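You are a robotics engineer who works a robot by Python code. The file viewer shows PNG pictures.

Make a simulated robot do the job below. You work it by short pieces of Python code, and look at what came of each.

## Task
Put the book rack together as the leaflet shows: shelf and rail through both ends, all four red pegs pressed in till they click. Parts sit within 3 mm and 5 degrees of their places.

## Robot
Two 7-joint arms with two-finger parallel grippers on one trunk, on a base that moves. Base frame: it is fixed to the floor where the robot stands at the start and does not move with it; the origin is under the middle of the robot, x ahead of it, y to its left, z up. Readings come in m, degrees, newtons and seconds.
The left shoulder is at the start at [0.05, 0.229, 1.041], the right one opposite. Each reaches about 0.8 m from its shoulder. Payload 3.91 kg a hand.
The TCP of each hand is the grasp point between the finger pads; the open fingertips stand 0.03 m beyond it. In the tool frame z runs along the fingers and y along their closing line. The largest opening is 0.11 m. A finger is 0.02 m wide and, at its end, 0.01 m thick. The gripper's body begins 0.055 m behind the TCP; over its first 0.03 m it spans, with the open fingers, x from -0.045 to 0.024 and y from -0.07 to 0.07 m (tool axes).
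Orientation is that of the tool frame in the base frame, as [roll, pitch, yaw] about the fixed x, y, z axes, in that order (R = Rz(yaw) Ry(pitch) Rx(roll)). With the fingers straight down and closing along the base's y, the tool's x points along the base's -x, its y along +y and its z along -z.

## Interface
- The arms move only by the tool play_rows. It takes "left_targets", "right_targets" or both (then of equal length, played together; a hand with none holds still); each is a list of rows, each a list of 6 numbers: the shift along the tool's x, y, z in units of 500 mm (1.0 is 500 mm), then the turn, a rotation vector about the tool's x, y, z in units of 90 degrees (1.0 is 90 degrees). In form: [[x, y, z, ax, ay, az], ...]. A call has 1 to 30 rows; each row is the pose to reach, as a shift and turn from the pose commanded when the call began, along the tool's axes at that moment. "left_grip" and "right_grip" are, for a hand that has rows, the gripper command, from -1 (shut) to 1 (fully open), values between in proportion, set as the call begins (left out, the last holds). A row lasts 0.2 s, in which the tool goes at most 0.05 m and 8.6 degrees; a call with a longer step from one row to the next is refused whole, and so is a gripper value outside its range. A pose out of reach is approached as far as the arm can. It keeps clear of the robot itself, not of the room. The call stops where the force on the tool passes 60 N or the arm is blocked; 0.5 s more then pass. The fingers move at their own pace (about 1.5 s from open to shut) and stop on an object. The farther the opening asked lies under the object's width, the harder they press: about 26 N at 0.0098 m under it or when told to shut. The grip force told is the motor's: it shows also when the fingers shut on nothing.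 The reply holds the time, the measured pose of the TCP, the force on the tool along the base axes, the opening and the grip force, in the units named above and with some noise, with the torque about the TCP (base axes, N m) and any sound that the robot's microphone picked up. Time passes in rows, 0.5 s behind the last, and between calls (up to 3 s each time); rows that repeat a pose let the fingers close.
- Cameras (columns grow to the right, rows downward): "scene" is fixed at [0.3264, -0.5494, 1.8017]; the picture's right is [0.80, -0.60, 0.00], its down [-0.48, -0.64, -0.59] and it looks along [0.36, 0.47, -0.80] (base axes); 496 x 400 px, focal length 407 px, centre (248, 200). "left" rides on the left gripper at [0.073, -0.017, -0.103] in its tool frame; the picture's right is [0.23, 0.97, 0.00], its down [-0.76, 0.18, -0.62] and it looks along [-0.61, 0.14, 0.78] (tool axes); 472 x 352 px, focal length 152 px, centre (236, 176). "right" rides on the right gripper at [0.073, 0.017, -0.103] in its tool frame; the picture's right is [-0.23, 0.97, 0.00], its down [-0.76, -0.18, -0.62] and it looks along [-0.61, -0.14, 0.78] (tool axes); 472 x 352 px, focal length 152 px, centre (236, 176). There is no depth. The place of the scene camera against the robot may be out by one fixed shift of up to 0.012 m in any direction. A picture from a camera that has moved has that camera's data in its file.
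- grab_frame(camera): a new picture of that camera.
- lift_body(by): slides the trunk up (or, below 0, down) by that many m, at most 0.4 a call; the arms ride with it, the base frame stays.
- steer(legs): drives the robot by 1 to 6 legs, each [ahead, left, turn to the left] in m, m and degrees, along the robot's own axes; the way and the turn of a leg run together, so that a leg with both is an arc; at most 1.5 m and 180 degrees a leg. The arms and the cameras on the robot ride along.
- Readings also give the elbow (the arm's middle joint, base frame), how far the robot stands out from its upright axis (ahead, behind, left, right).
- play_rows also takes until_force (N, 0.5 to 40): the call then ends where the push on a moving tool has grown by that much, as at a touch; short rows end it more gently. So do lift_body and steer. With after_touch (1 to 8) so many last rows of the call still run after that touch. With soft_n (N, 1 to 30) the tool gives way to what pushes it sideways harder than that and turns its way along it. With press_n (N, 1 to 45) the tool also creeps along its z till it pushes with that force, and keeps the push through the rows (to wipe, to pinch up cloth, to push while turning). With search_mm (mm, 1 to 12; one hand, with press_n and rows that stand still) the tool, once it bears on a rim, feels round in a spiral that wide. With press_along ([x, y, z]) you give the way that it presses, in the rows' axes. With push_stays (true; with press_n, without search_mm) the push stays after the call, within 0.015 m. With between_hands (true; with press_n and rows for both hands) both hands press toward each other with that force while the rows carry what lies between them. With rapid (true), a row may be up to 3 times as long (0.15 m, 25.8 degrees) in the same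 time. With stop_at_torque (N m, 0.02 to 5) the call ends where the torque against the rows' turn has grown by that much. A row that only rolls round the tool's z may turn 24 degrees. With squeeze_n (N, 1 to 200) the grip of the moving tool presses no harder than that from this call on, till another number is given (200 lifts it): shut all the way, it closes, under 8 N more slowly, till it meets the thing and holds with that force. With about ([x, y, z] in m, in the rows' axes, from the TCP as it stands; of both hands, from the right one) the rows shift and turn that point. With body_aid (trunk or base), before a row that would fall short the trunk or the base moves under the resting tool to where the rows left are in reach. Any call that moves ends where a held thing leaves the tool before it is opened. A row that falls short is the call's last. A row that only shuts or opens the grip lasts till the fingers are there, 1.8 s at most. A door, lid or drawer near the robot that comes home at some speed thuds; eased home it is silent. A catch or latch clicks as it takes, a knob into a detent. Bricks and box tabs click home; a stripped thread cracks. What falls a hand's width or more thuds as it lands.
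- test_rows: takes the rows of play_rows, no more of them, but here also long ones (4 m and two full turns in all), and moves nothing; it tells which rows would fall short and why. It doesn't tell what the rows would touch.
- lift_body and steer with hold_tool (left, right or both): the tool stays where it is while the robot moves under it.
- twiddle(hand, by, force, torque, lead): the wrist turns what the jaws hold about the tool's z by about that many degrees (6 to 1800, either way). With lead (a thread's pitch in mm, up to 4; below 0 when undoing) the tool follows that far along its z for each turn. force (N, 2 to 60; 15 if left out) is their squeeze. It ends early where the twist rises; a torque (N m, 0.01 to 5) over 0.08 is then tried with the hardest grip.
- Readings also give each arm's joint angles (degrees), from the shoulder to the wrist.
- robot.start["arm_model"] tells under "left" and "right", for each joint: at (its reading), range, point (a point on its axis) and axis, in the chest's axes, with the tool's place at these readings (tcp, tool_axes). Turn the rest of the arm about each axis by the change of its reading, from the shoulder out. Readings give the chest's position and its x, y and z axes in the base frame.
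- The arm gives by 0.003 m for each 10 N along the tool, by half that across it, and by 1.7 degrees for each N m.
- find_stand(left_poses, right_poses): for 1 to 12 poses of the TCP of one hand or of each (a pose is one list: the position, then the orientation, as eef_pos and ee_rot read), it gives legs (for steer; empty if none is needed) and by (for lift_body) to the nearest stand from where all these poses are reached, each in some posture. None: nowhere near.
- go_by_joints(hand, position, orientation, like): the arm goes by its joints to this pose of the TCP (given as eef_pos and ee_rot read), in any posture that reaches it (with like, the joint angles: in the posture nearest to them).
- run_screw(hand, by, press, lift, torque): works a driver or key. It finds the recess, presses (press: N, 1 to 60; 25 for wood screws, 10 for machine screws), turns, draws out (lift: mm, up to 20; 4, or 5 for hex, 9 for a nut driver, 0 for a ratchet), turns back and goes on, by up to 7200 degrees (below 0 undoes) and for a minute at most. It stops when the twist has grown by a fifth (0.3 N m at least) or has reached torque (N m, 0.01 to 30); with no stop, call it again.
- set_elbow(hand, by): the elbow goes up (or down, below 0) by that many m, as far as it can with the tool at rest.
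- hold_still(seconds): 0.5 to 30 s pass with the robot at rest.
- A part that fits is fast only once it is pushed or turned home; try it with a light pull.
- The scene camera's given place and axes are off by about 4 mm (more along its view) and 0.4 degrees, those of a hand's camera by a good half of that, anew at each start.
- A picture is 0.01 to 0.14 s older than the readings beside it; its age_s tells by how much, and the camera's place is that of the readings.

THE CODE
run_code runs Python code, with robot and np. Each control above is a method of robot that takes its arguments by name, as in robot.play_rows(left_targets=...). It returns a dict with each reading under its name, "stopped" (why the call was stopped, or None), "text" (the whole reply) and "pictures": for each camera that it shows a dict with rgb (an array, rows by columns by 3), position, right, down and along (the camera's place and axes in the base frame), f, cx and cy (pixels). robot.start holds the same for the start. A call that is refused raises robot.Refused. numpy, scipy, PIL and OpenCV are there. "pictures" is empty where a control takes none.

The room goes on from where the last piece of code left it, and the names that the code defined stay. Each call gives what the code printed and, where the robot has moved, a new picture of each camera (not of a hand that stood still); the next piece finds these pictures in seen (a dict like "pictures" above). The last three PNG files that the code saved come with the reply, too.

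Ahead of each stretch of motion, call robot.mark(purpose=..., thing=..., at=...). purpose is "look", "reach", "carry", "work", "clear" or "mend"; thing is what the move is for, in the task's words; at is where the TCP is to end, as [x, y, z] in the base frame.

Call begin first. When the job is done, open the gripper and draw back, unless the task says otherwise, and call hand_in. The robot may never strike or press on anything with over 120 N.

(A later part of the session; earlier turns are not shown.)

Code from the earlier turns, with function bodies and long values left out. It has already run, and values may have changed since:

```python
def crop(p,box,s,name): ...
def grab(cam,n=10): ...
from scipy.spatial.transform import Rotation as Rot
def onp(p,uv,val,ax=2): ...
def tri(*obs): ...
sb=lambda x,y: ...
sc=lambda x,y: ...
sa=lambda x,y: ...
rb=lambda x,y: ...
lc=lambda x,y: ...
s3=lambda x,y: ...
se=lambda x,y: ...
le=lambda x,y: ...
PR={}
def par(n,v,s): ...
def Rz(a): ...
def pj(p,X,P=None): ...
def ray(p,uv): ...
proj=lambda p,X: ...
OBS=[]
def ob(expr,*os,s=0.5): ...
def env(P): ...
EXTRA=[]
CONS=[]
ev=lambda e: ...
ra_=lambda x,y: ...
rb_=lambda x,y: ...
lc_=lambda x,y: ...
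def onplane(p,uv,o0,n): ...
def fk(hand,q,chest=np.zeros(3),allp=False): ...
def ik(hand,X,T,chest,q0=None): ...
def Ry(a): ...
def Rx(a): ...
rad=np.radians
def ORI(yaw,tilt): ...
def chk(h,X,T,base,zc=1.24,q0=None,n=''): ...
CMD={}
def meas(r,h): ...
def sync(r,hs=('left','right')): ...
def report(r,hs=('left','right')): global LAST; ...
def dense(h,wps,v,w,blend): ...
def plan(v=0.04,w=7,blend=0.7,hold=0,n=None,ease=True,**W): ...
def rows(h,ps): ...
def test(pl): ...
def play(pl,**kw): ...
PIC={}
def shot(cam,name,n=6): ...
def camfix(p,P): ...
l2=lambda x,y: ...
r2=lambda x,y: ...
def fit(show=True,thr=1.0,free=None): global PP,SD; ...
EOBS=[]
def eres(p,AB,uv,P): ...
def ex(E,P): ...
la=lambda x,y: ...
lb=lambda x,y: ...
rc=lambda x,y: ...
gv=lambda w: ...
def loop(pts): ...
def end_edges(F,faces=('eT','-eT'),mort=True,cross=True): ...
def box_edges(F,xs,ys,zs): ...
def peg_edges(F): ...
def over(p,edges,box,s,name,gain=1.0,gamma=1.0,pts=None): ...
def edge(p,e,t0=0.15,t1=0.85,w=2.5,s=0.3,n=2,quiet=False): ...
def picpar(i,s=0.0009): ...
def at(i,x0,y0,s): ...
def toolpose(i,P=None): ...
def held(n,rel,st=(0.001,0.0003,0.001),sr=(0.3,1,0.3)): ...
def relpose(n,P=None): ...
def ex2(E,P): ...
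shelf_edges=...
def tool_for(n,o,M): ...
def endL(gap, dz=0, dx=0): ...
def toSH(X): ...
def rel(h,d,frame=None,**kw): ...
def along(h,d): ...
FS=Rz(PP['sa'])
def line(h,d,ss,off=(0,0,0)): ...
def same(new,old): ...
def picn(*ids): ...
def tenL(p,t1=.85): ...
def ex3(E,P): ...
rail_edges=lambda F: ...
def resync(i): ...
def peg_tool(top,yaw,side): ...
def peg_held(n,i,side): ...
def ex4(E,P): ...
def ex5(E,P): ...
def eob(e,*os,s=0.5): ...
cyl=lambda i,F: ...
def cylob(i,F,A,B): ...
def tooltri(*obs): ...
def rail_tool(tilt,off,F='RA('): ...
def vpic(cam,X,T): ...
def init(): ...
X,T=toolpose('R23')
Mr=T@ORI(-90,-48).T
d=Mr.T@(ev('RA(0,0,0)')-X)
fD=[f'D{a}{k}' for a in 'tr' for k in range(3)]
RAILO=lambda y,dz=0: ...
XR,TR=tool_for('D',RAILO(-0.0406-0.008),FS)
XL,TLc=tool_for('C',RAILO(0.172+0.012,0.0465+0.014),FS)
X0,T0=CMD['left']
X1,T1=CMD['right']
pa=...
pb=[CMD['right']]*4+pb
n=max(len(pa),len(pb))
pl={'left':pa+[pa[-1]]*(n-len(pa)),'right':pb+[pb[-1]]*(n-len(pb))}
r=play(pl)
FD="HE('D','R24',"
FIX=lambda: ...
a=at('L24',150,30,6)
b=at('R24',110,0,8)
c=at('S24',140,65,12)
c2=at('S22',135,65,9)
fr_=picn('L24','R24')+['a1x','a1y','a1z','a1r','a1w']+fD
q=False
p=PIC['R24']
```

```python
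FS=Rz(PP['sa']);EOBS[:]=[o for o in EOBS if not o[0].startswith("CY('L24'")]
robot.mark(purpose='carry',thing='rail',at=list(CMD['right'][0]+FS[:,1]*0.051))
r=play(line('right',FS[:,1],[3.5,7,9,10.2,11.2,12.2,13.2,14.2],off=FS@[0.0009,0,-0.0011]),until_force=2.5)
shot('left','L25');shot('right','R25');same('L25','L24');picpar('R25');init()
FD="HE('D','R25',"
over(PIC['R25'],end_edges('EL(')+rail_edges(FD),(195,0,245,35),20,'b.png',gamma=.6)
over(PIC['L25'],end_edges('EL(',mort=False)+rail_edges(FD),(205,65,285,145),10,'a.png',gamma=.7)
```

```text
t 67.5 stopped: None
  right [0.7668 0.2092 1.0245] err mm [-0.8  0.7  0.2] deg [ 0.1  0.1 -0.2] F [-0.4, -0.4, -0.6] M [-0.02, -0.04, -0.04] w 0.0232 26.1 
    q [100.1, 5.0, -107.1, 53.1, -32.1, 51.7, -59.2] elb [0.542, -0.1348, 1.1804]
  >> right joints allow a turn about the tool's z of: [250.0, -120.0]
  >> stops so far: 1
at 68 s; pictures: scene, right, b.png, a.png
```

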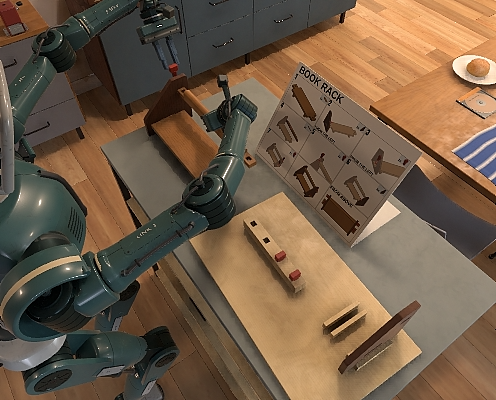

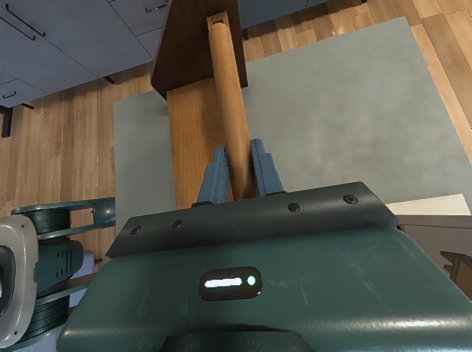

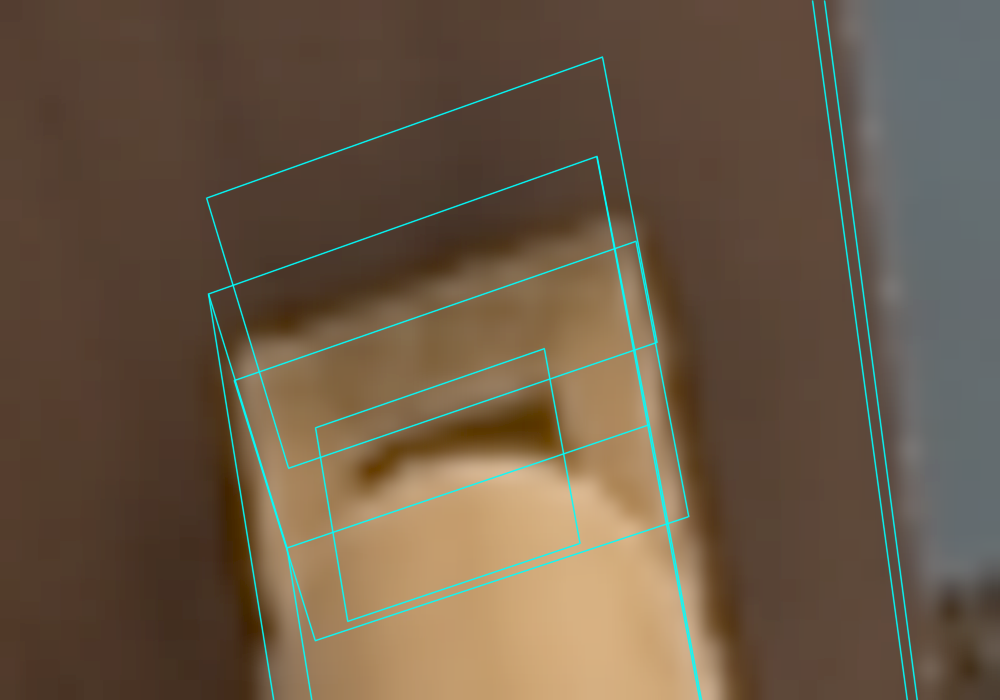

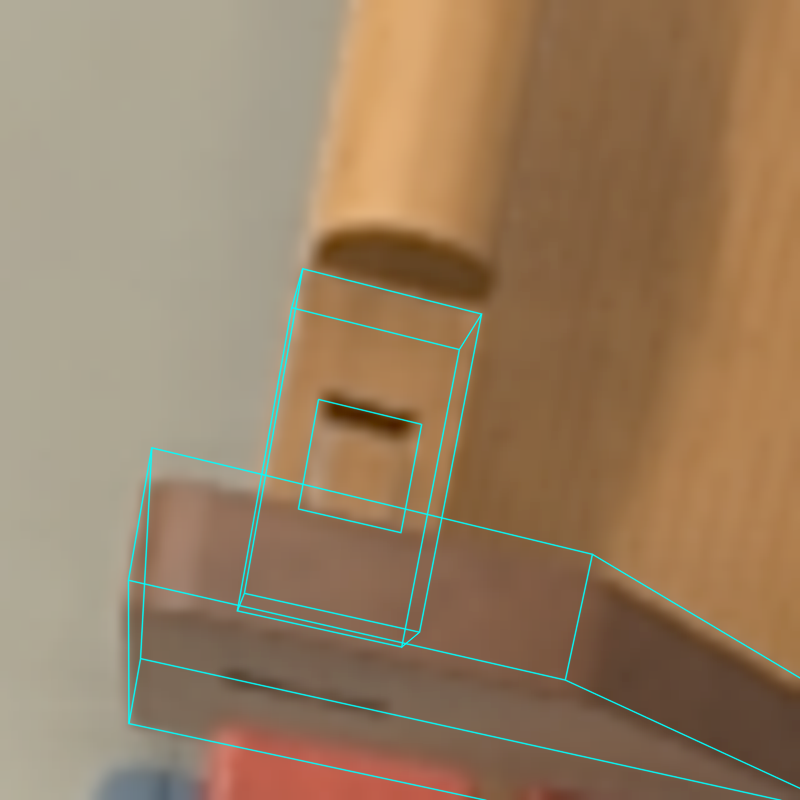

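```python
r=play(line('right',FS[:,1],[1.5,3,4.5,6,8,10,10,10]),until_force=2.5)
shot('left','L26');shot('right','R26');same('L26','L24');picpar('R26');init()
FD="HE('D','R26',"
over(PIC['R26'],end_edges('EL(')+rail_edges(FD),(195,0,245,35),16,'b.png',gamma=.6)
over(PIC['L26'],end_edges('EL(',mort=False)+rail_edges(FD),(205,65,285,145),10,'a.png',gamma=.7)
```

```text
t 69.3 stopped: None
  right [0.7674 0.219  1.0223] err mm [-0.4  0.5 -2. ] deg [ 0.1  0.  -0.2] F [0.7, 0.2, -2.2] M [-0.05, -0.01, 0.01] w 0.0232 26.2 
    q [99.7, 3.2, -106.9, 51.3, -32.2, 52.0, -59.0] elb [0.5445, -0.1222, 1.1777]
  >> right joints allow a turn about the tool's z of: [250.0, -120.0]
  >> stops so far: 1
at 69 s; pictures: scene, right, b.png, a.png
```

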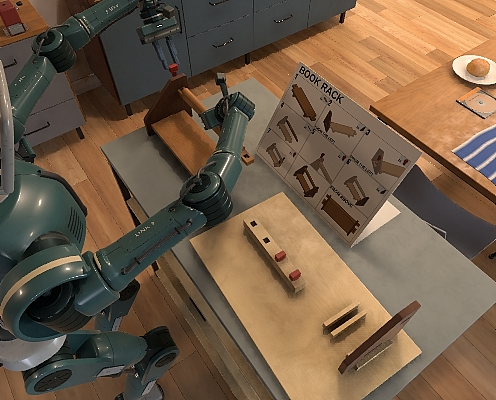

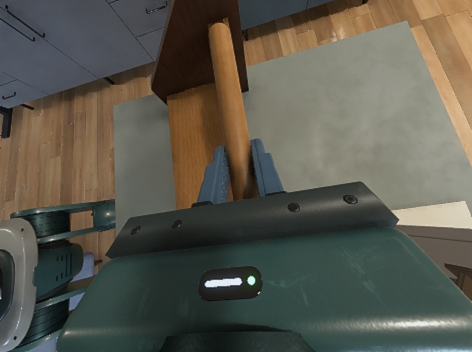

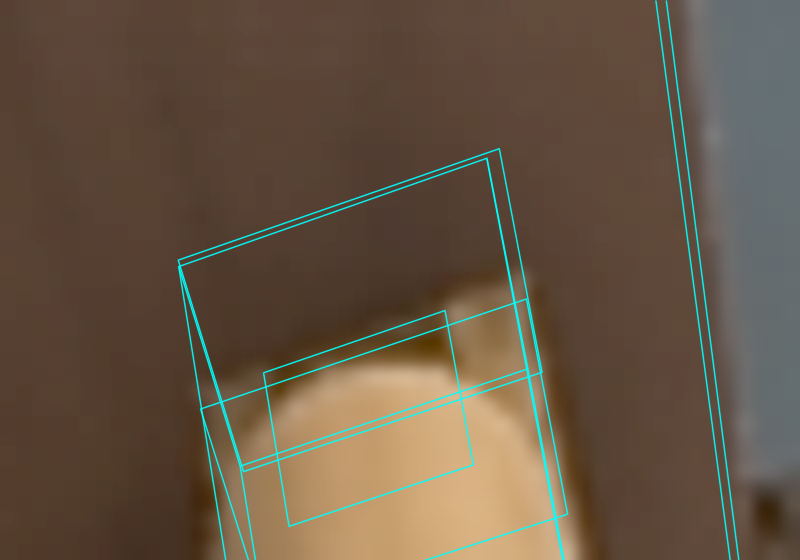

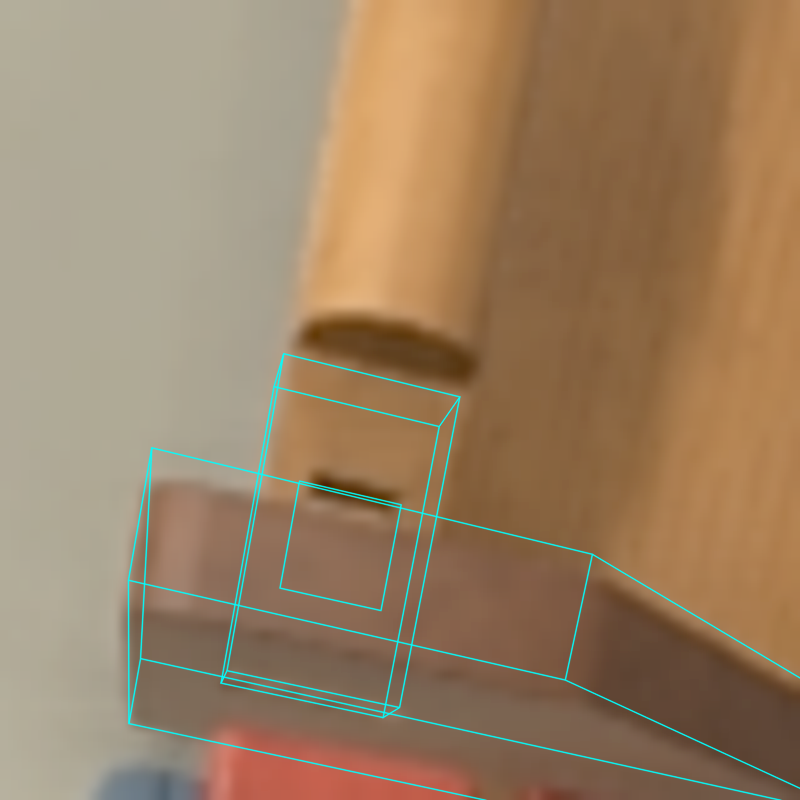

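```python
r=play(line('right',FS[:,1],[4,9,14,19,23,25.5,27,28,28.8,28.8,28.8]),until_force=2.5)
shot('left','L27');shot('right','R27');shot('scene','S27');same('L27','L24');picpar('R27');init()
FD="HE('D','R27',"
over(PIC['R27'],end_edges('EL(')+rail_edges(FD)+shelf_edges[:4],(140,0,270,130),8,'b.png',gamma=.6)
over(PIC['L27'],end_edges('EL(',mort=False)+rail_edges(FD),(205,85,285,165),12,'a.png',gamma=.7)
over(PIC['L27'],[],(205,85,285,165),12,'c.png',gamma=.7)
```

```text
t 71.7 stopped: None
  right [0.7679 0.2469 1.0223] err mm [-0.5 -0.4 -2. ] deg [ 0.1  0.1 -0.1] F [0.5, -0.2, -1.6] M [-0.04, 0.0, 0.01] w 0.0232 25.9 
    q [98.7, -2.5, -106.2, 44.8, -32.4, 53.1, -58.7] elb [0.5419, -0.0954, 1.1721]
  >> right joints allow a turn about the tool's z of: [250.0, -120.0]
  >> stops so far: 1
at 72 s; pictures: scene, right, b.png, a.png, c.png
```

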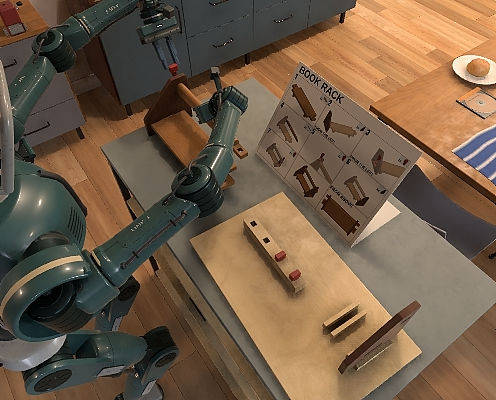

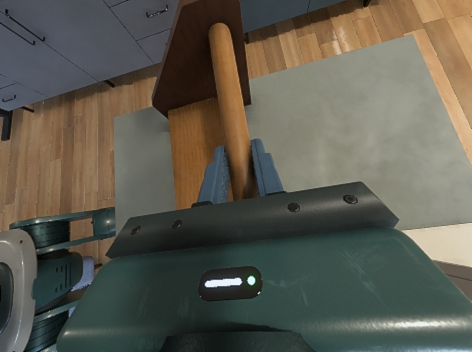

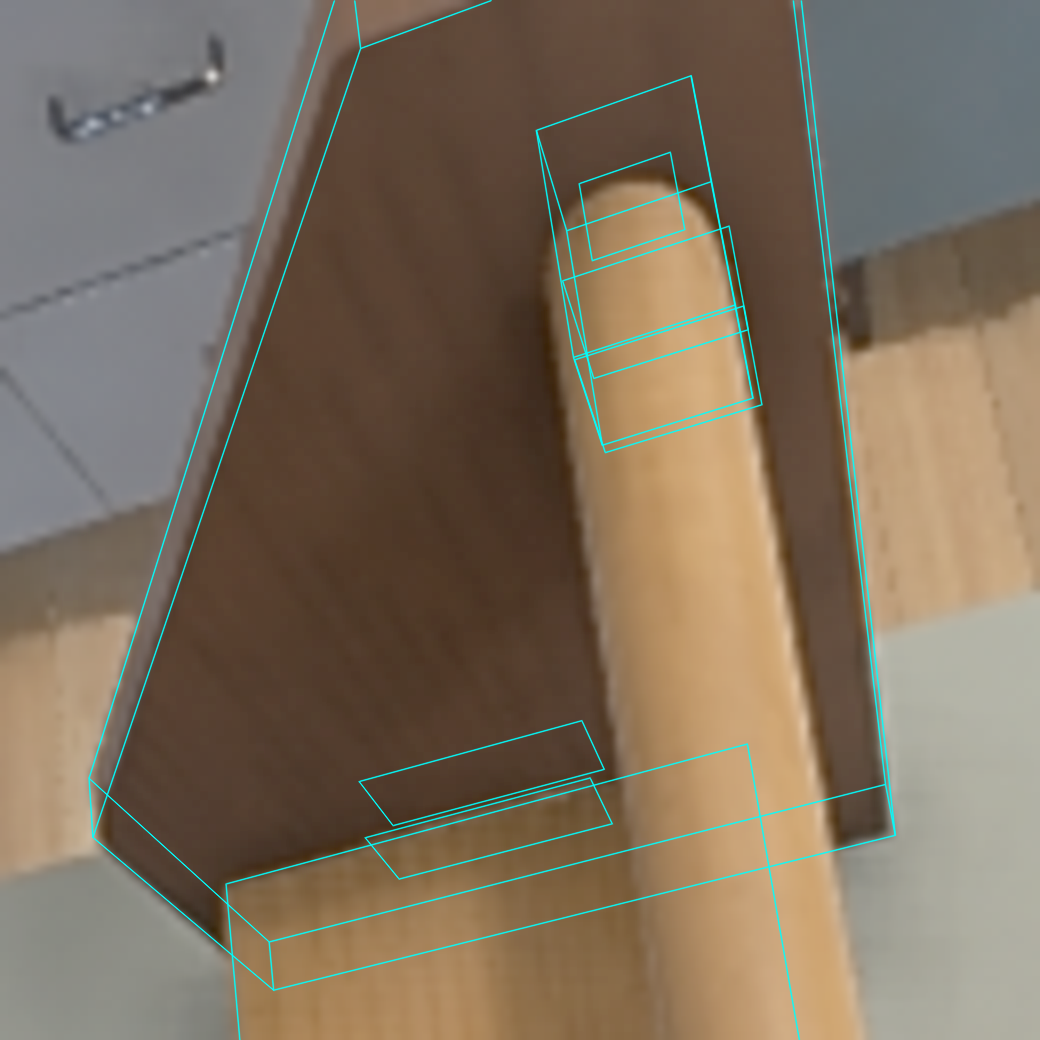

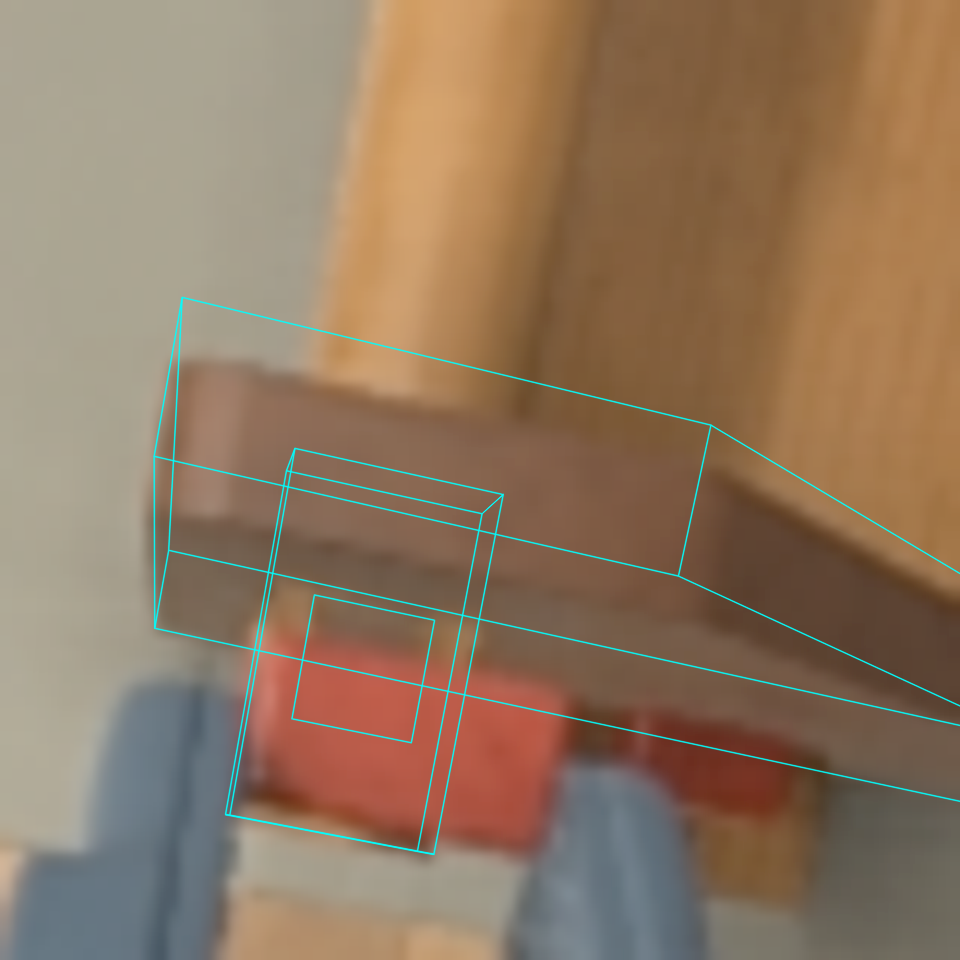

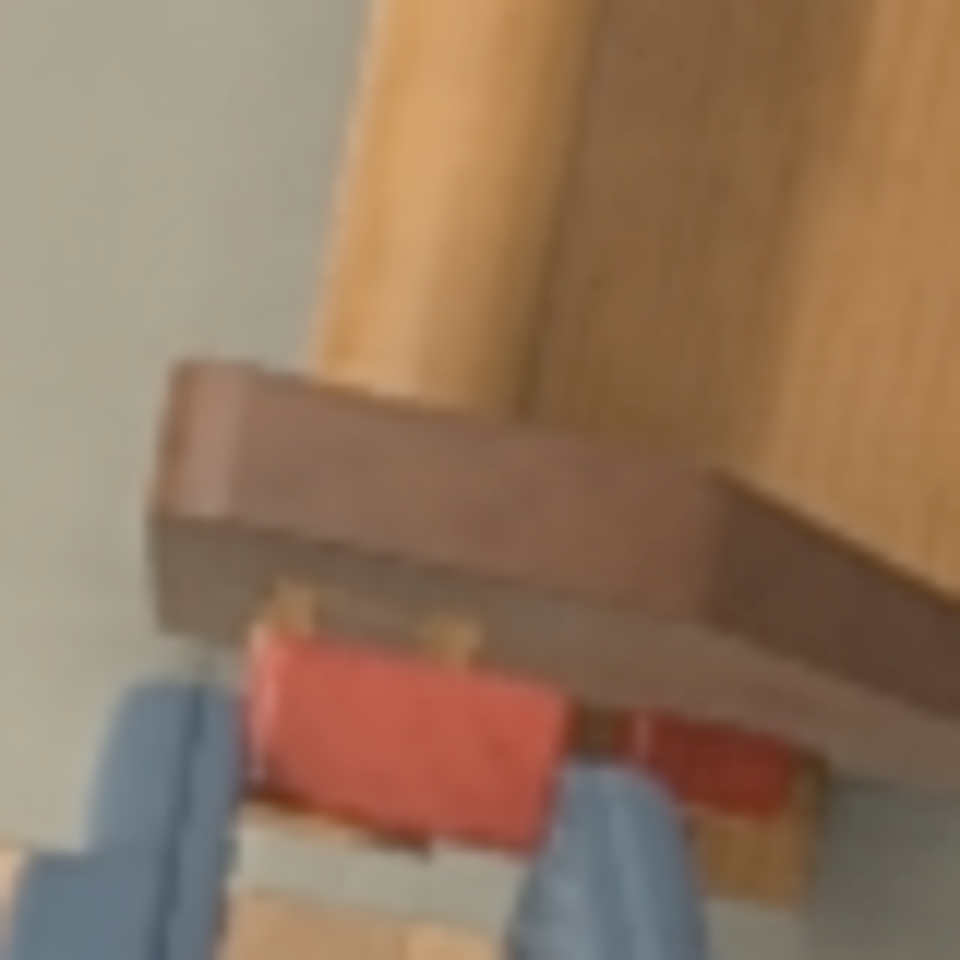

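```python
a=at('L27',205,85,12);zr=PP['zt']+PP['sh']+0.0825
for n,q in dict(tip1=(250,812),tip2=(425,855),hl=(318,610),hr=(426,635),tl=(268,600),tr=(480,645),face1=(295,583),face2=(455,620)).items(): print(n,(toSH(onp(*a(*q),zr))*1000).round(1))
for q in [(200,518),(660,612),(200,358),(700,462)]: print('top',(toSH(onp(*a(*q),ev('EL(0,0,eH)')[2]))*1000).round(1))
fC=[f'C{a}{k}' for a in 'tr' for k in range(3)]
for it in range(2):
    for e in peg_edges("HE('C','L24',")[:4]: edge(PIC['L27'],e,w=2.2,quiet=it==0)
    fit(show=False,thr=3,free=fC)
print(ORI(90,-30)@relpose('C')[0],'peg top',toSH(ev("HE('C','L24')"))*1000,'tip',toSH(ev("HE('C','L24',0,0,-0.047)"))*1000,'hole by R',toSH(ev(FD+'0,sL+hO)'))*1000)
```

```text
tip1 [ 71.1 192.7  82.5]
tip2 [ 50.6 193.6  82.5]
hl [ 67.7 169.4  82.5]
hr [ 55.3 169.6  82.5]
tl [ 73.4 169.5  82.5]
tr [ 49.1 169.5  82.5]
face1 [ 70.8 167.1  82.5]
face2 [ 52.4 167.4  82.5]
top [ 82.1 168.2 121.2]
top [ 39.3 167.5 121.2]
top [ 84.6 154.8 121.2]
top [ 38.5 153.8 121.2]
rms 0.36909400890513905 0.26083582134651845
L24 (HE('C','L24',-pL,-pW,0),HE('C','L24',pL,-pW,0)) [(1.0, 27), (0.7, 26)]
L24 (HE('C','L24',pL,-pW,0),HE('C','L24',pL,pW,0)) [(-0.2, 34), (-0.6, 32)]
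L24 (HE('C','L24',pL,pW,0),HE('C','L24',-pL,pW,0)) [(0.4, 50), (0.8, 42)]
L24 (HE('C','L24',-pL,pW,0),HE('C','L24',-pL,-pW,0)) [(0.7, 36), (-0.3, 36)]
rms 0.36909400890513905 0.25491788483348027
[-0.0009 -0.0207 -0.0172] peg top [ 62.8247 185.7987 143.3049] tip [ 62.7796 185.5808  96.3054] hole by R [ 61.4046 174.6411  81.2431]
at 72 s; pictures: none, as the robot has not moved
```

```python
shank=lambda F:box_edges(F,('-.0058','.0058'),('-.006','.006'),('-pH','-.04'))
over(PIC['S27'],peg_edges("HE('C','L24',")+shank("HE('C','L24',"),(158,52,192,86),24,'a.png',gamma=.7)
im=np.concatenate([PIC[k]['rgb'][128:168,215:265] for k in ('L16','L23','L24','L27')],1);crop(im,(0,0,200,40),8,'b.png')
```

```text
at 72 s; pictures: a.png, b.png
```

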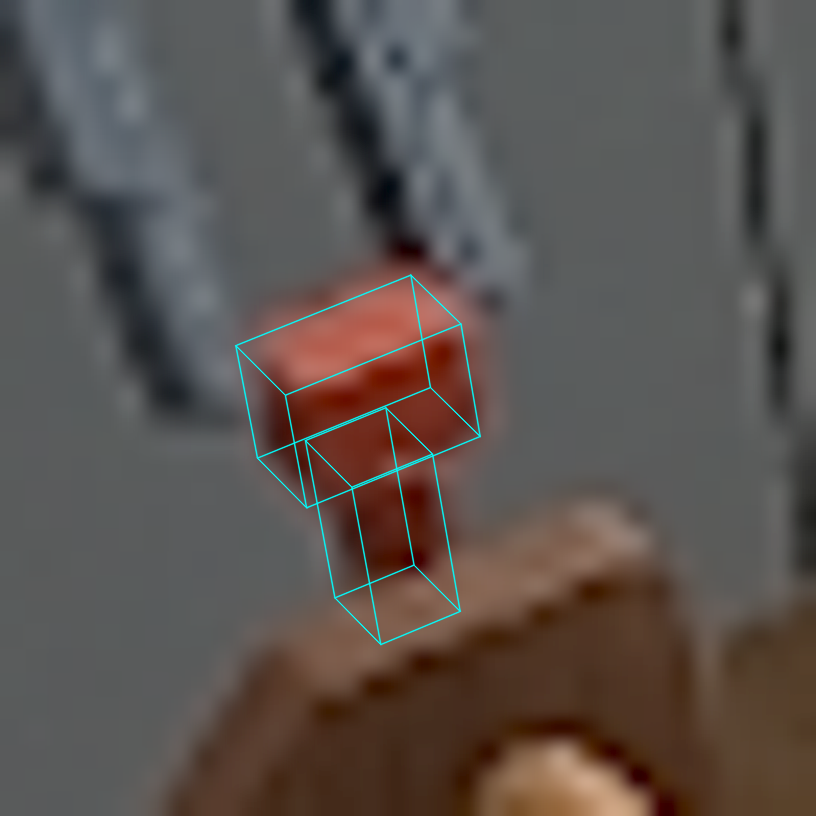

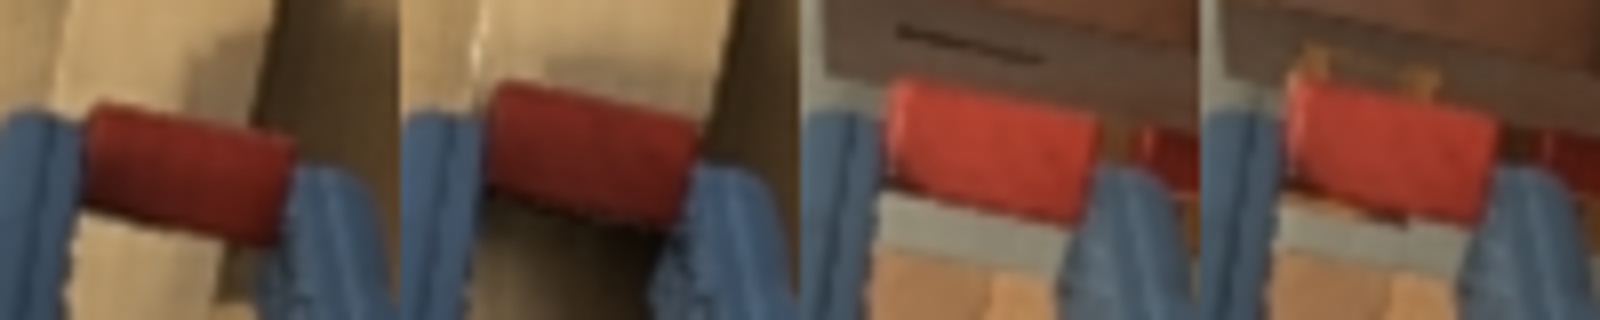

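```python
X0,T0=CMD['left'];off=FS@[-0.0013,-0.0104,0];Z24=toolpose('L24')[0][2]
robot.mark(purpose='carry',thing='second red peg',at=list(X0+off-[0,0,0.0443]))
ps=[(X0+off*.55+[0,0,-.002],T0),(X0+off+[0,0,-.006],T0)]+[(X0+off+[0,0,-s/1000],T0) for s in (10,13,16,19,22,25,28,31,33.5,35.5)]
r=play({'left':ps},until_force=6);print('down',(Z24-r['left_eef_pos'][2])*1000);report(r,['right'])
shot('left','L28');picpar('L28');over(PIC['L28'],[],(190,90,290,180),10,'b.png',gamma=.7)
```

```text
t 74.7 stopped: None
  left [0.7725 0.4437 1.0513] err mm [2.9 3.1 1.8] deg [-0.2 -0.1 -0.2] F [0.3, 0.9, 2.8] M [-0.01, -0.03, 0.01] w 0.0248 26.1 
    q [102.3, 40.4, -99.3, 40.8, -52.8, 96.0, -88.1] elb [0.4786, 0.5168, 1.1808]
  >> left joints allow a turn about the tool's z of: [80.0, -270.0]
  >> stops so far: 1
down 33.62974205481484
t 74.7 stopped: None
  right [0.7677 0.2465 1.0224] err mm [-0.7 -0.8 -1.9] deg [-0.1  0.1 -0.1] F [-0.5, -0.9, -1.5] M [-0.21, -0.01, 0.01] w 0.0232 25.4 
    q [98.8, -2.6, -106.3, 44.7, -32.4, 53.3, -58.6] elb [0.5419, -0.0954, 1.1721]
  >> left joints allow a turn about the tool's z of: [80.0, -270.0]
  >> stops so far: 1
at 75 s; pictures: scene, left, b.png
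```

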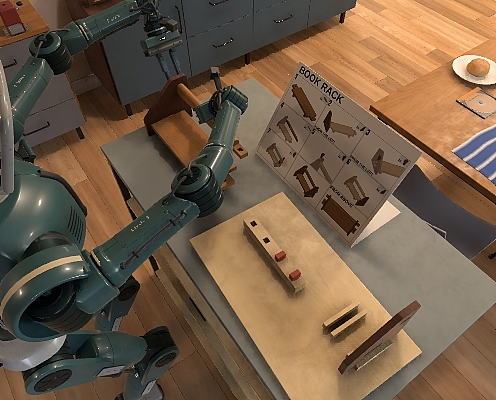

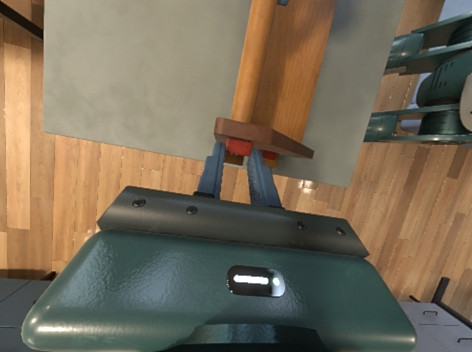

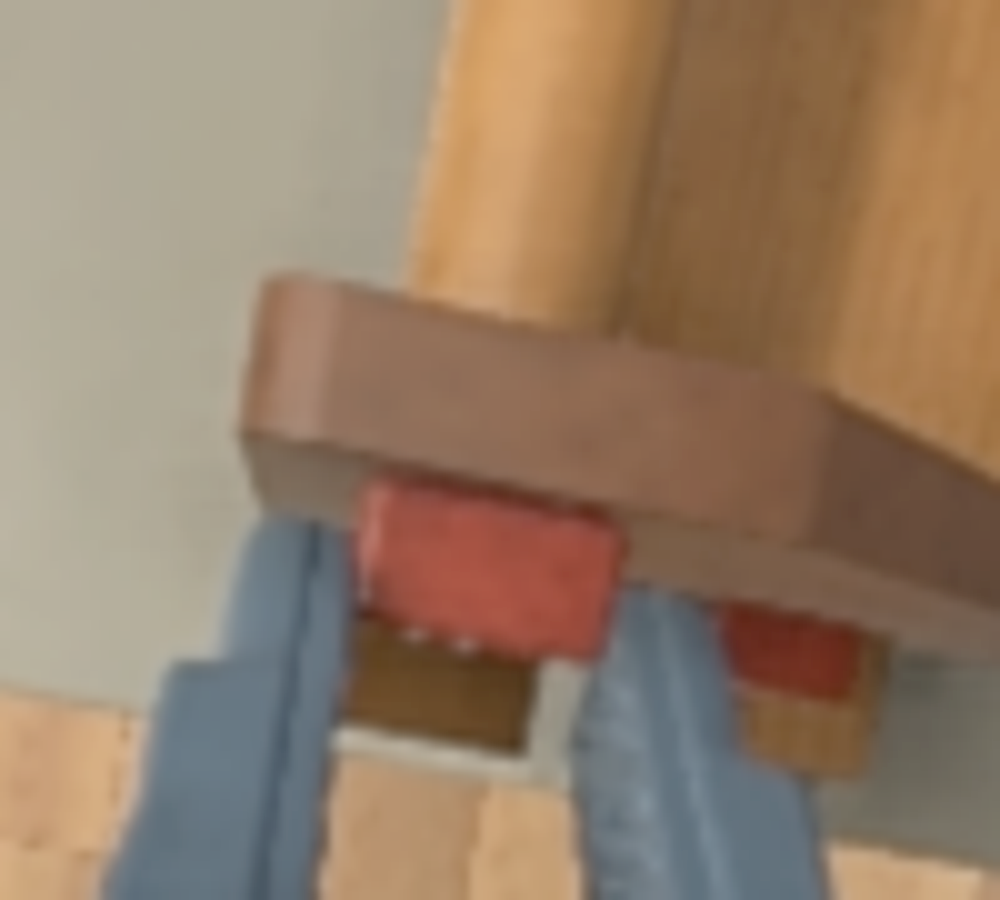

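```python
robot.mark(purpose='work',thing='second red peg',at=list(CMD['left'][0]-[0,0,0.009]))
r=play({'left':[CMD['left']]*6},press_n=22,press_along=along('left',[0,0,-1]));print('down',(Z24-r['left_eef_pos'][2])*1000);report(r,['right'])
shot('left','L29');picpar('L29');over(PIC['L29'],[],(190,90,290,180),10,'b.png',gamma=.7)
```

```text
t 76.2 stopped: None
  left [0.7722 0.4435 1.0394] err mm [  2.6   2.9 -10.1] deg [-0.9 -0.5 -0.2] F [0.6, 1.6, 16.9] M [-0.26, -0.02, -0.01] w 0.0248 26.0 
    q [100.8, 41.3, -98.8, 42.0, -52.6, 94.3, -88.7] elb [0.4748, 0.5227, 1.1738]
  >> left joints allow a turn about the tool's z of: [80.0, -270.0]
  >> heard: snap
  >> stops so far: 1
down 45.52974205481463
t 76.2 stopped: None
  right [0.7662 0.2461 1.0242] err mm [-2.2 -1.2 -0.1] deg [-0.3 -0.  -0.3] F [0.0, -1.5, -2.5] M [-0.33, 0.0, -0.06] w 0.0232 25.9 
    q [98.9, -2.6, -106.5, 44.6, -32.5, 53.3, -58.3] elb [0.5389, -0.0909, 1.1747]
  >> left joints allow a turn about the tool's z of: [80.0, -270.0]
  >> heard: snap
  >> stops so far: 1
at 76 s; pictures: scene, left, b.png
```

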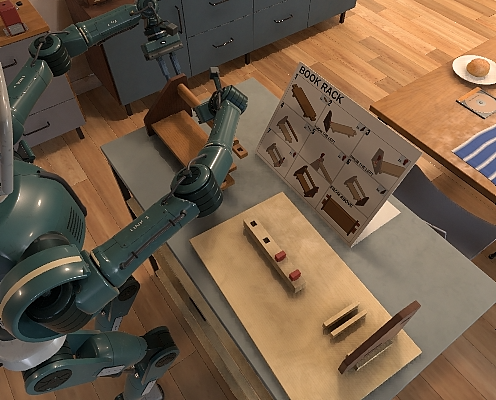

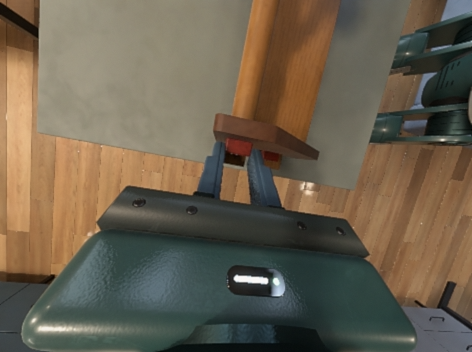

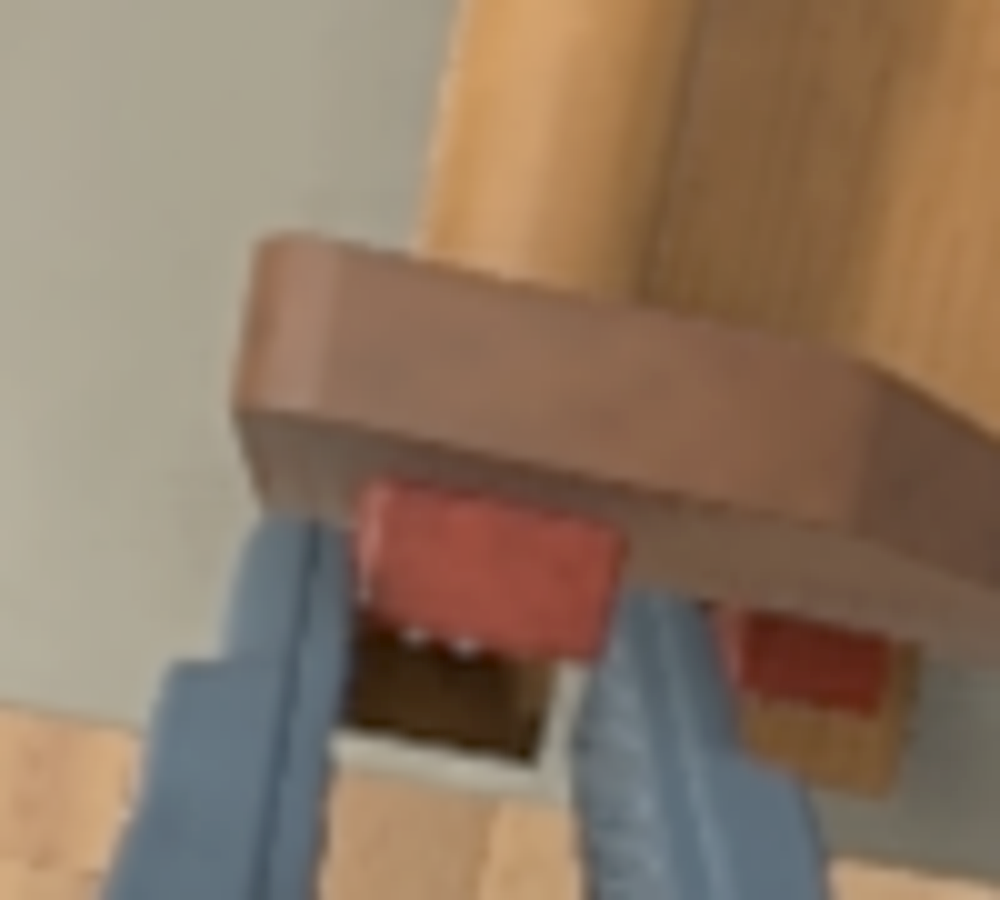

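```python
r=play(line('left',[0,0,1],[6,11,13.2,13.2,13.2]));print('down',(Z24-r['left_eef_pos'][2])*1000);report(r,['right'])
```

```text
t 77.2 stopped: None
  left [0.7732 0.4434 1.0421] err mm [  1.   -0.1 -10.5] deg [-0.   0.1 -0.3] F [0.2, 0.1, -2.6] M [0.06, -0.02, 0.01] w 0.0248 26.4 
    q [101.3, 40.9, -99.0, 41.8, -53.3, 95.0, -88.1] elb [0.4776, 0.521, 1.1745]
  >> left joints allow a turn about the tool's z of: [80.0, -270.0]
  >> stops so far: 1
down 42.829742054814716
t 77.2 stopped: None
  right [0.768  0.2482 1.0238] err mm [-0.4  0.9 -0.5] deg [ 0.2  0.1 -0.2] F [-0.5, -1.2, -1.8] M [-0.02, 0.02, 0.05] w 0.0232 25.4 
    q [98.7, -2.4, -106.2, 44.8, -32.3, 53.1, -58.7] elb [0.541, -0.0926, 1.1738]
  >> left joints allow a turn about the tool's z of: [80.0, -270.0]
  >> stops so far: 1
at 77 s; pictures: scene
```

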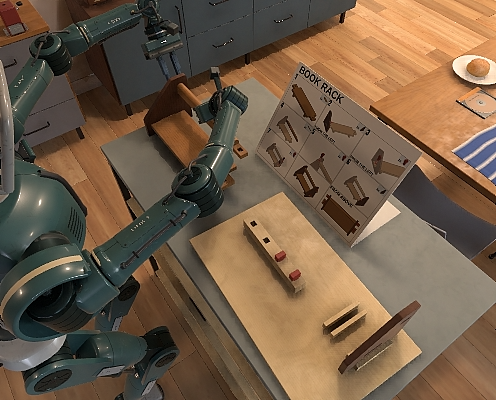

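```python
robot.mark(purpose='clear',thing='second red peg',at=[0.773,0.45,1.095])
r=play(line('left',[0,0,-1],[2.0]),left_grip=gv(0.042));sync(r,['left']);report(r,['right'])
shot('right','R30');picpar('R30');init();FD="HE('D','R30',"
t_=rad(38);TH=ORI(np.degrees(PP['sa'])+90,-38);XH=ev(FD+f'0,0.058,{-0.0134+0.0015+0.03*np.cos(t_)+0.0096*np.sin(t_)})')+[0.0007,0,0];print(XH)
X0,T0=CMD['left']
pl=plan(left=[(X0+[0,0.008,0.03],T0),(X0+[-0.002,0.003,0.066],T0),(XH+[0,0.03,0.078],TH),(XH+[0,0.006,0.033],TH)],blend=0.3,v=0.03)
for a,_ in pl['left']: print(a)
t=test({'left':pl['left']+[(XH,TH)]})
im=np.concatenate([PIC[k]['rgb'][0:60,190:250] for k in ('R27','R30')],1);crop(im,(0,0,120,60),10,'b.png')
```

```text
t 78.1 stopped: None
  left [0.7727 0.4422 1.0408] err mm [ 0.5 -1.3 -9.8] deg [-0.   0.1 -0.3] F [-0.5, -0.7, -0.6] M [0.0, 0.02, 0.0] w 0.0419 0.1 
    q [101.2, 41.0, -99.0, 42.1, -53.3, 94.8, -88.0] elb [0.4776, 0.521, 1.1745]
  >> left joints allow a turn about the tool's z of: [80.0, -270.0]
  >> stops so far: 1
t 78.1 stopped: None
  right [0.7681 0.2481 1.0239] err mm [-0.3  0.8 -0.4] deg [ 0.1 -0.  -0.1] F [-0.2, -0.1, -2.6] M [-0.09, 0.03, -0.03] w 0.0232 25.8 
    q [98.8, -2.5, -106.2, 44.8, -32.4, 53.1, -58.6] elb [0.541, -0.0926, 1.1738]
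  >> left joints allow a turn about the tool's z of: [80.0, -270.0]
  >> stops so far: 1
[0.7696 0.3092 1.0244]
[0.7727 0.4462 1.0561]
[0.7719 0.4482 1.0842]
[0.7707 0.4381 1.1051]
[0.7703 0.4105 1.1053]
[0.77   0.3817 1.1041]
[0.7697 0.3531 1.1027]
[0.7696 0.3322 1.089 ]
[0.7696 0.3206 1.0675]
[0.7696 0.3152 1.0574]
rows [10] every row is in reach
at 78 s; pictures: scene, left, b.png
```

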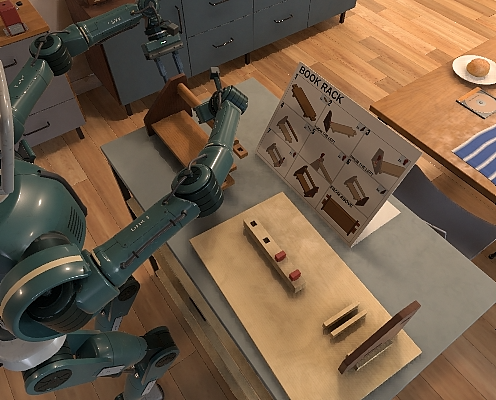

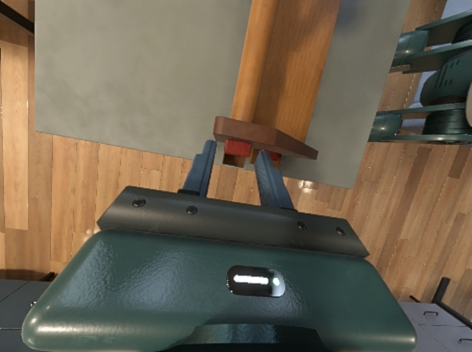

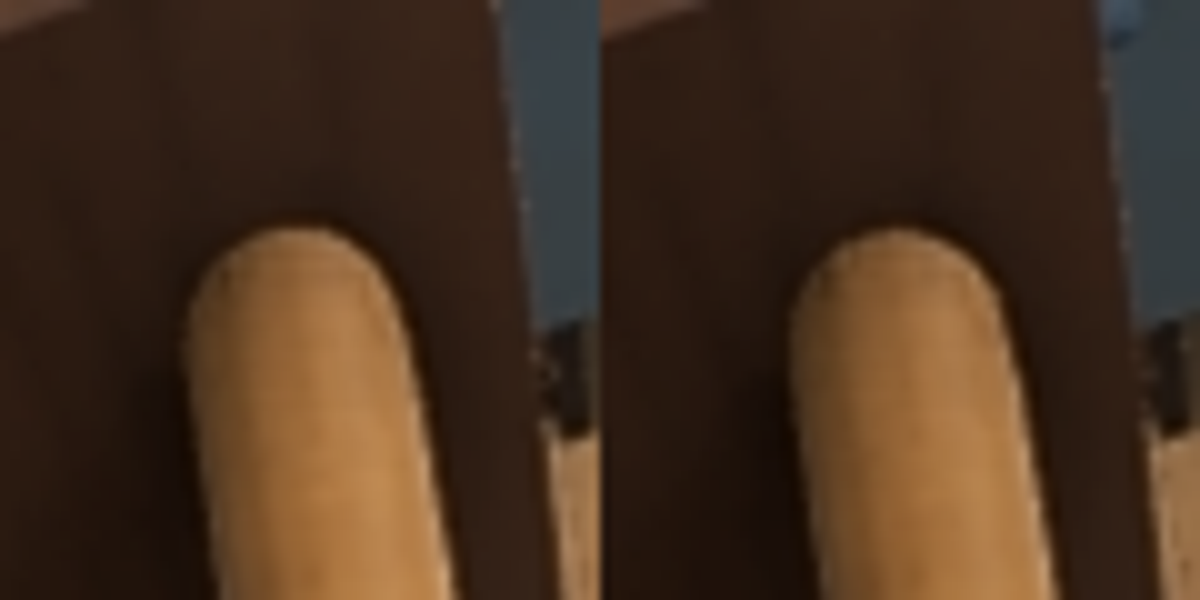

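```python
robot.mark(purpose='reach',thing='rail',at=list(XH))
r=play(pl)
shot('left','L31');shot('right','R31');shot('scene','S31');picpar('L31');same('R31','R30');init()
over(PIC['L31'],cyl('L31',FD)+shelf_edges,(170,0,370,200),5,'a.png',gamma=.7)
```

```text
t 80.3 stopped: None
  left [0.7691 0.3157 1.0574] err mm [-0.5  0.5  0. ] deg [ 0.4 -0.1 -0.1] F [0.4, 0.4, 0.7] M [0.02, 0.04, 0.03] w 0.0419 0.1 
    q [100.7, 38.7, -95.2, 58.1, -48.0, 83.6, -72.3] elb [0.4838, 0.5127, 1.1791]
  >> left joints allow a turn about the tool's z of: [100.0, -260.0]
  >> stops so far: 1
at 80 s; pictures: scene, left, a.png
```

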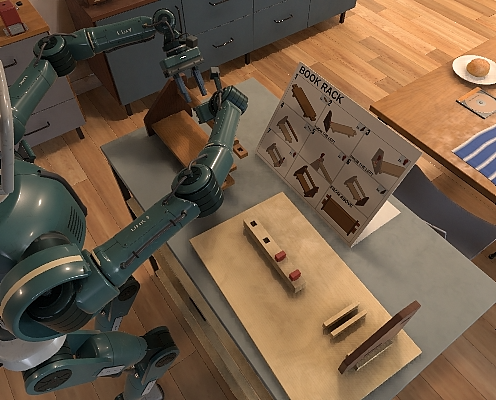

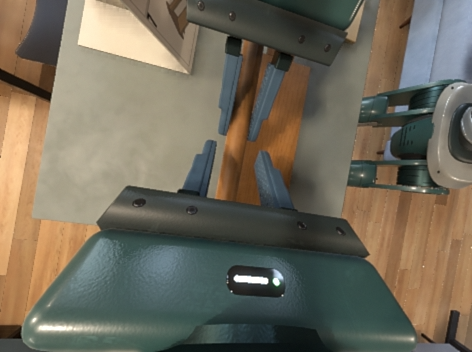

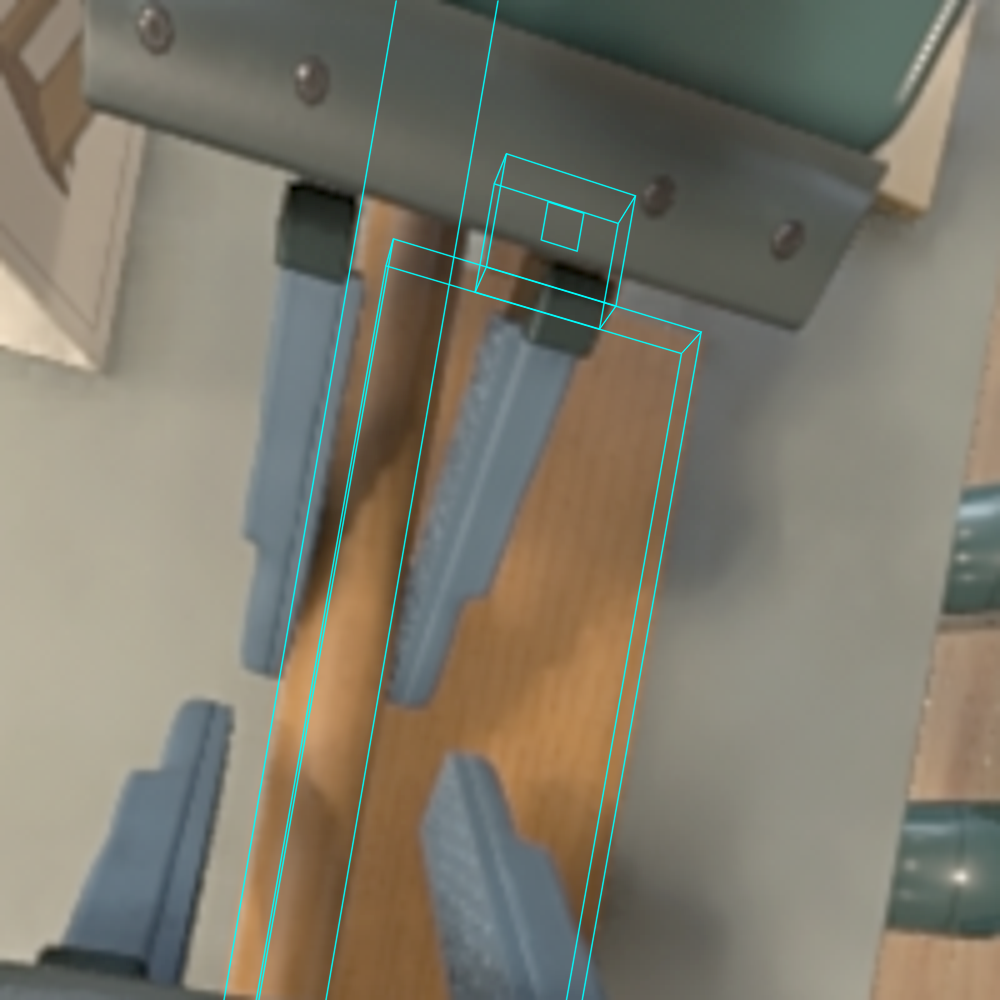

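```python
print(onp(*at('L31',170,0,5)(280,678),1.011),onp(*at('L31',170,0,5)(390,708),1.011))
r=play(rel('left',[-0.0004,-0.005,-0.0325],v=0.015),left_grip=gv(0.033))
r=play({'left':[CMD['left']]},left_grip=-1);report(r,['right'])
shot('left','L32');shot('right','R32');shot('scene','S32');picpar('L32');picpar('R32');init()
```

```text
[0.78   0.2758 1.011 ] [0.7532 0.2779 1.011 ]
t 81.5 stopped: None
  left [0.7678 0.3108 1.0232] err mm [-1.4  0.6 -1.7] deg [ 0.   0.2 -0.1] F [0.1, 0.5, 0.1] M [-0.02, -0.01, 0.01] w 0.0329 0.0 
    q [97.2, 39.1, -95.2, 59.4, -48.6, 80.5, -73.5] elb [0.4853, 0.5123, 1.1613]
  >> left joints allow a turn about the tool's z of: [100.0, -260.0]
  >> stops so far: 1
t 82.0 stopped: None
  left [0.7677 0.3105 1.0232] err mm [-1.5  0.3 -1.7] deg [ 0.4 -0.1 -0.1] F [0.3, -0.8, 0.5] M [0.01, 0.01, -0.03] w 0.0237 25.2 
    q [97.4, 39.2, -95.3, 59.8, -48.9, 80.3, -73.3] elb [0.483, 0.5152, 1.1618]
  >> left joints allow a turn about the tool's z of: [100.0, -260.0]
  >> stops so far: 1
t 82.0 stopped: None
  right [0.7682 0.2481 1.0238] err mm [-0.2  0.8 -0.5] deg [0.1 0.1 0. ] F [0.5, 0.3, -1.5] M [-0.1, -0.02, 0.01] w 0.0232 25.7 
    q [98.7, -2.5, -106.2, 44.8, -32.4, 53.1, -58.6] elb [0.541, -0.0926, 1.1738]
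  >> left joints allow a turn about the tool's z of: [100.0, -260.0]
  >> stops so far: 1
at 82 s; pictures: scene, left
```

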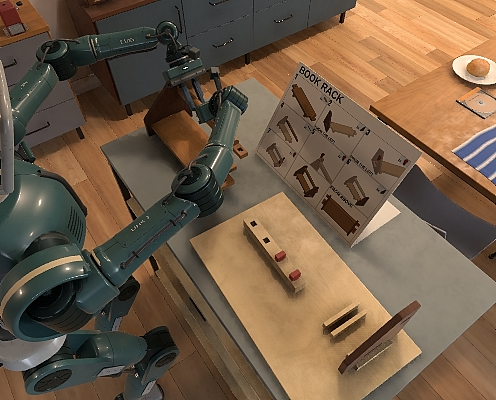

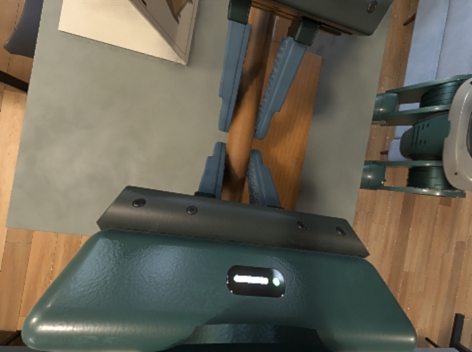

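```python
X1,T1=CMD['right']
robot.mark(purpose='clear',thing='rail',at=[0.735,-0.02,1.085])
r=play({'right':[CMD['right']]},right_grip=gv(0.045));report(r,['left'])
pl=plan(right=[(X1+[0,-0.02,0.052],T1),([0.735,-0.02,1.085],ORI(-100,-46))],blend=0.4)
t=test(pl)
if 'every row' in t['text']:
    r=play(pl);report(r,['left'])
    shot('left','L33');shot('right','R33');shot('scene','S33');picpar('L33');picpar('R33')
    for n,v,s in [('qx',0,.0007),('qy',.003,.002),('qz',0,.0007),('qp',0,.02),('qw',0,.02),('qr',0,.005)]: par(n,v,s)
    def ex6(E,P):
        o=E['SH'](P['m2x']-P['m1x']+P['qx'],P['sL']+P['qy'],0.082+P['qz']);M=Rz(P['sa']+P['qw'])@Rx(P['qp'])@Ry(P['qr'])
        E['RQ']=lambda x,y,z=0:o+M@np.array([x,y-P['sL'],z])
    EXTRA.append(ex6);init()
    over(PIC['R33'],rail_edges('RQ(')+shelf_edges,(150,20,330,170),8,'a.png',gamma=.7)
    over(PIC['L33'],cyl('L33','RQ(')+shelf_edges,(200,0,370,160),7,'b.png',gamma=.7)
```

```text
t 82.8 stopped: None
  right [0.7682 0.2482 1.0239] err mm [-0.2  0.9 -0.4] deg [0.1 0.1 0. ] F [-0.2, 0.9, 0.1] M [0.0, -0.02, 0.01] w 0.0452 0.1 
    q [98.7, -2.5, -106.2, 44.7, -32.4, 53.1, -58.7] elb [0.541, -0.0926, 1.1738]
  >> right joints allow a turn about the tool's z of: [250.0, -120.0]
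  >> stops so far: 1
t 82.8 stopped: None
  left [0.7678 0.3107 1.0229] err mm [-1.4  0.5 -2. ] deg [-0.  -0.1 -0.2] F [-0.4, -0.9, -0.8] M [0.16, 0.04, -0.03] w 0.0237 26.2 
    q [97.2, 39.3, -95.2, 59.8, -48.8, 80.1, -73.5] elb [0.483, 0.5152, 1.1618]
  >> right joints allow a turn about the tool's z of: [250.0, -120.0]
  >> stops so far: 1
rows [9] every row is in reach
t 85.0 stopped: None
  right [ 0.7323 -0.0193  1.0842] err mm [-2.7  0.7 -0.8] deg [ 0.3 -0.1 -0.2] F [-0.2, 0.8, 0.1] M [0.01, 0.02, -0.01] w 0.0452 0.0 
    q [114.3, 42.2, -112.2, 83.0, -35.1, 55.7, -55.5] elb [0.4596, -0.3194, 1.2255]
  >> right joints allow a turn about the tool's z of: [250.0, -130.0]
  >> stops so far: 1
t 85.0 stopped: None
  left [0.7677 0.3107 1.0229] err mm [-1.5  0.5 -2. ] deg [-0.  -0.1 -0.2] F [0.0, -1.1, 0.2] M [0.18, 0.01, -0.03] w 0.0237 26.4 
    q [97.1, 39.3, -95.2, 59.8, -48.8, 80.1, -73.5] elb [0.483, 0.5152, 1.1618]
  >> right joints allow a turn about the tool's z of: [250.0, -130.0]
  >> stops so far: 1
at 85 s; pictures: scene, right, a.png, b.png
```

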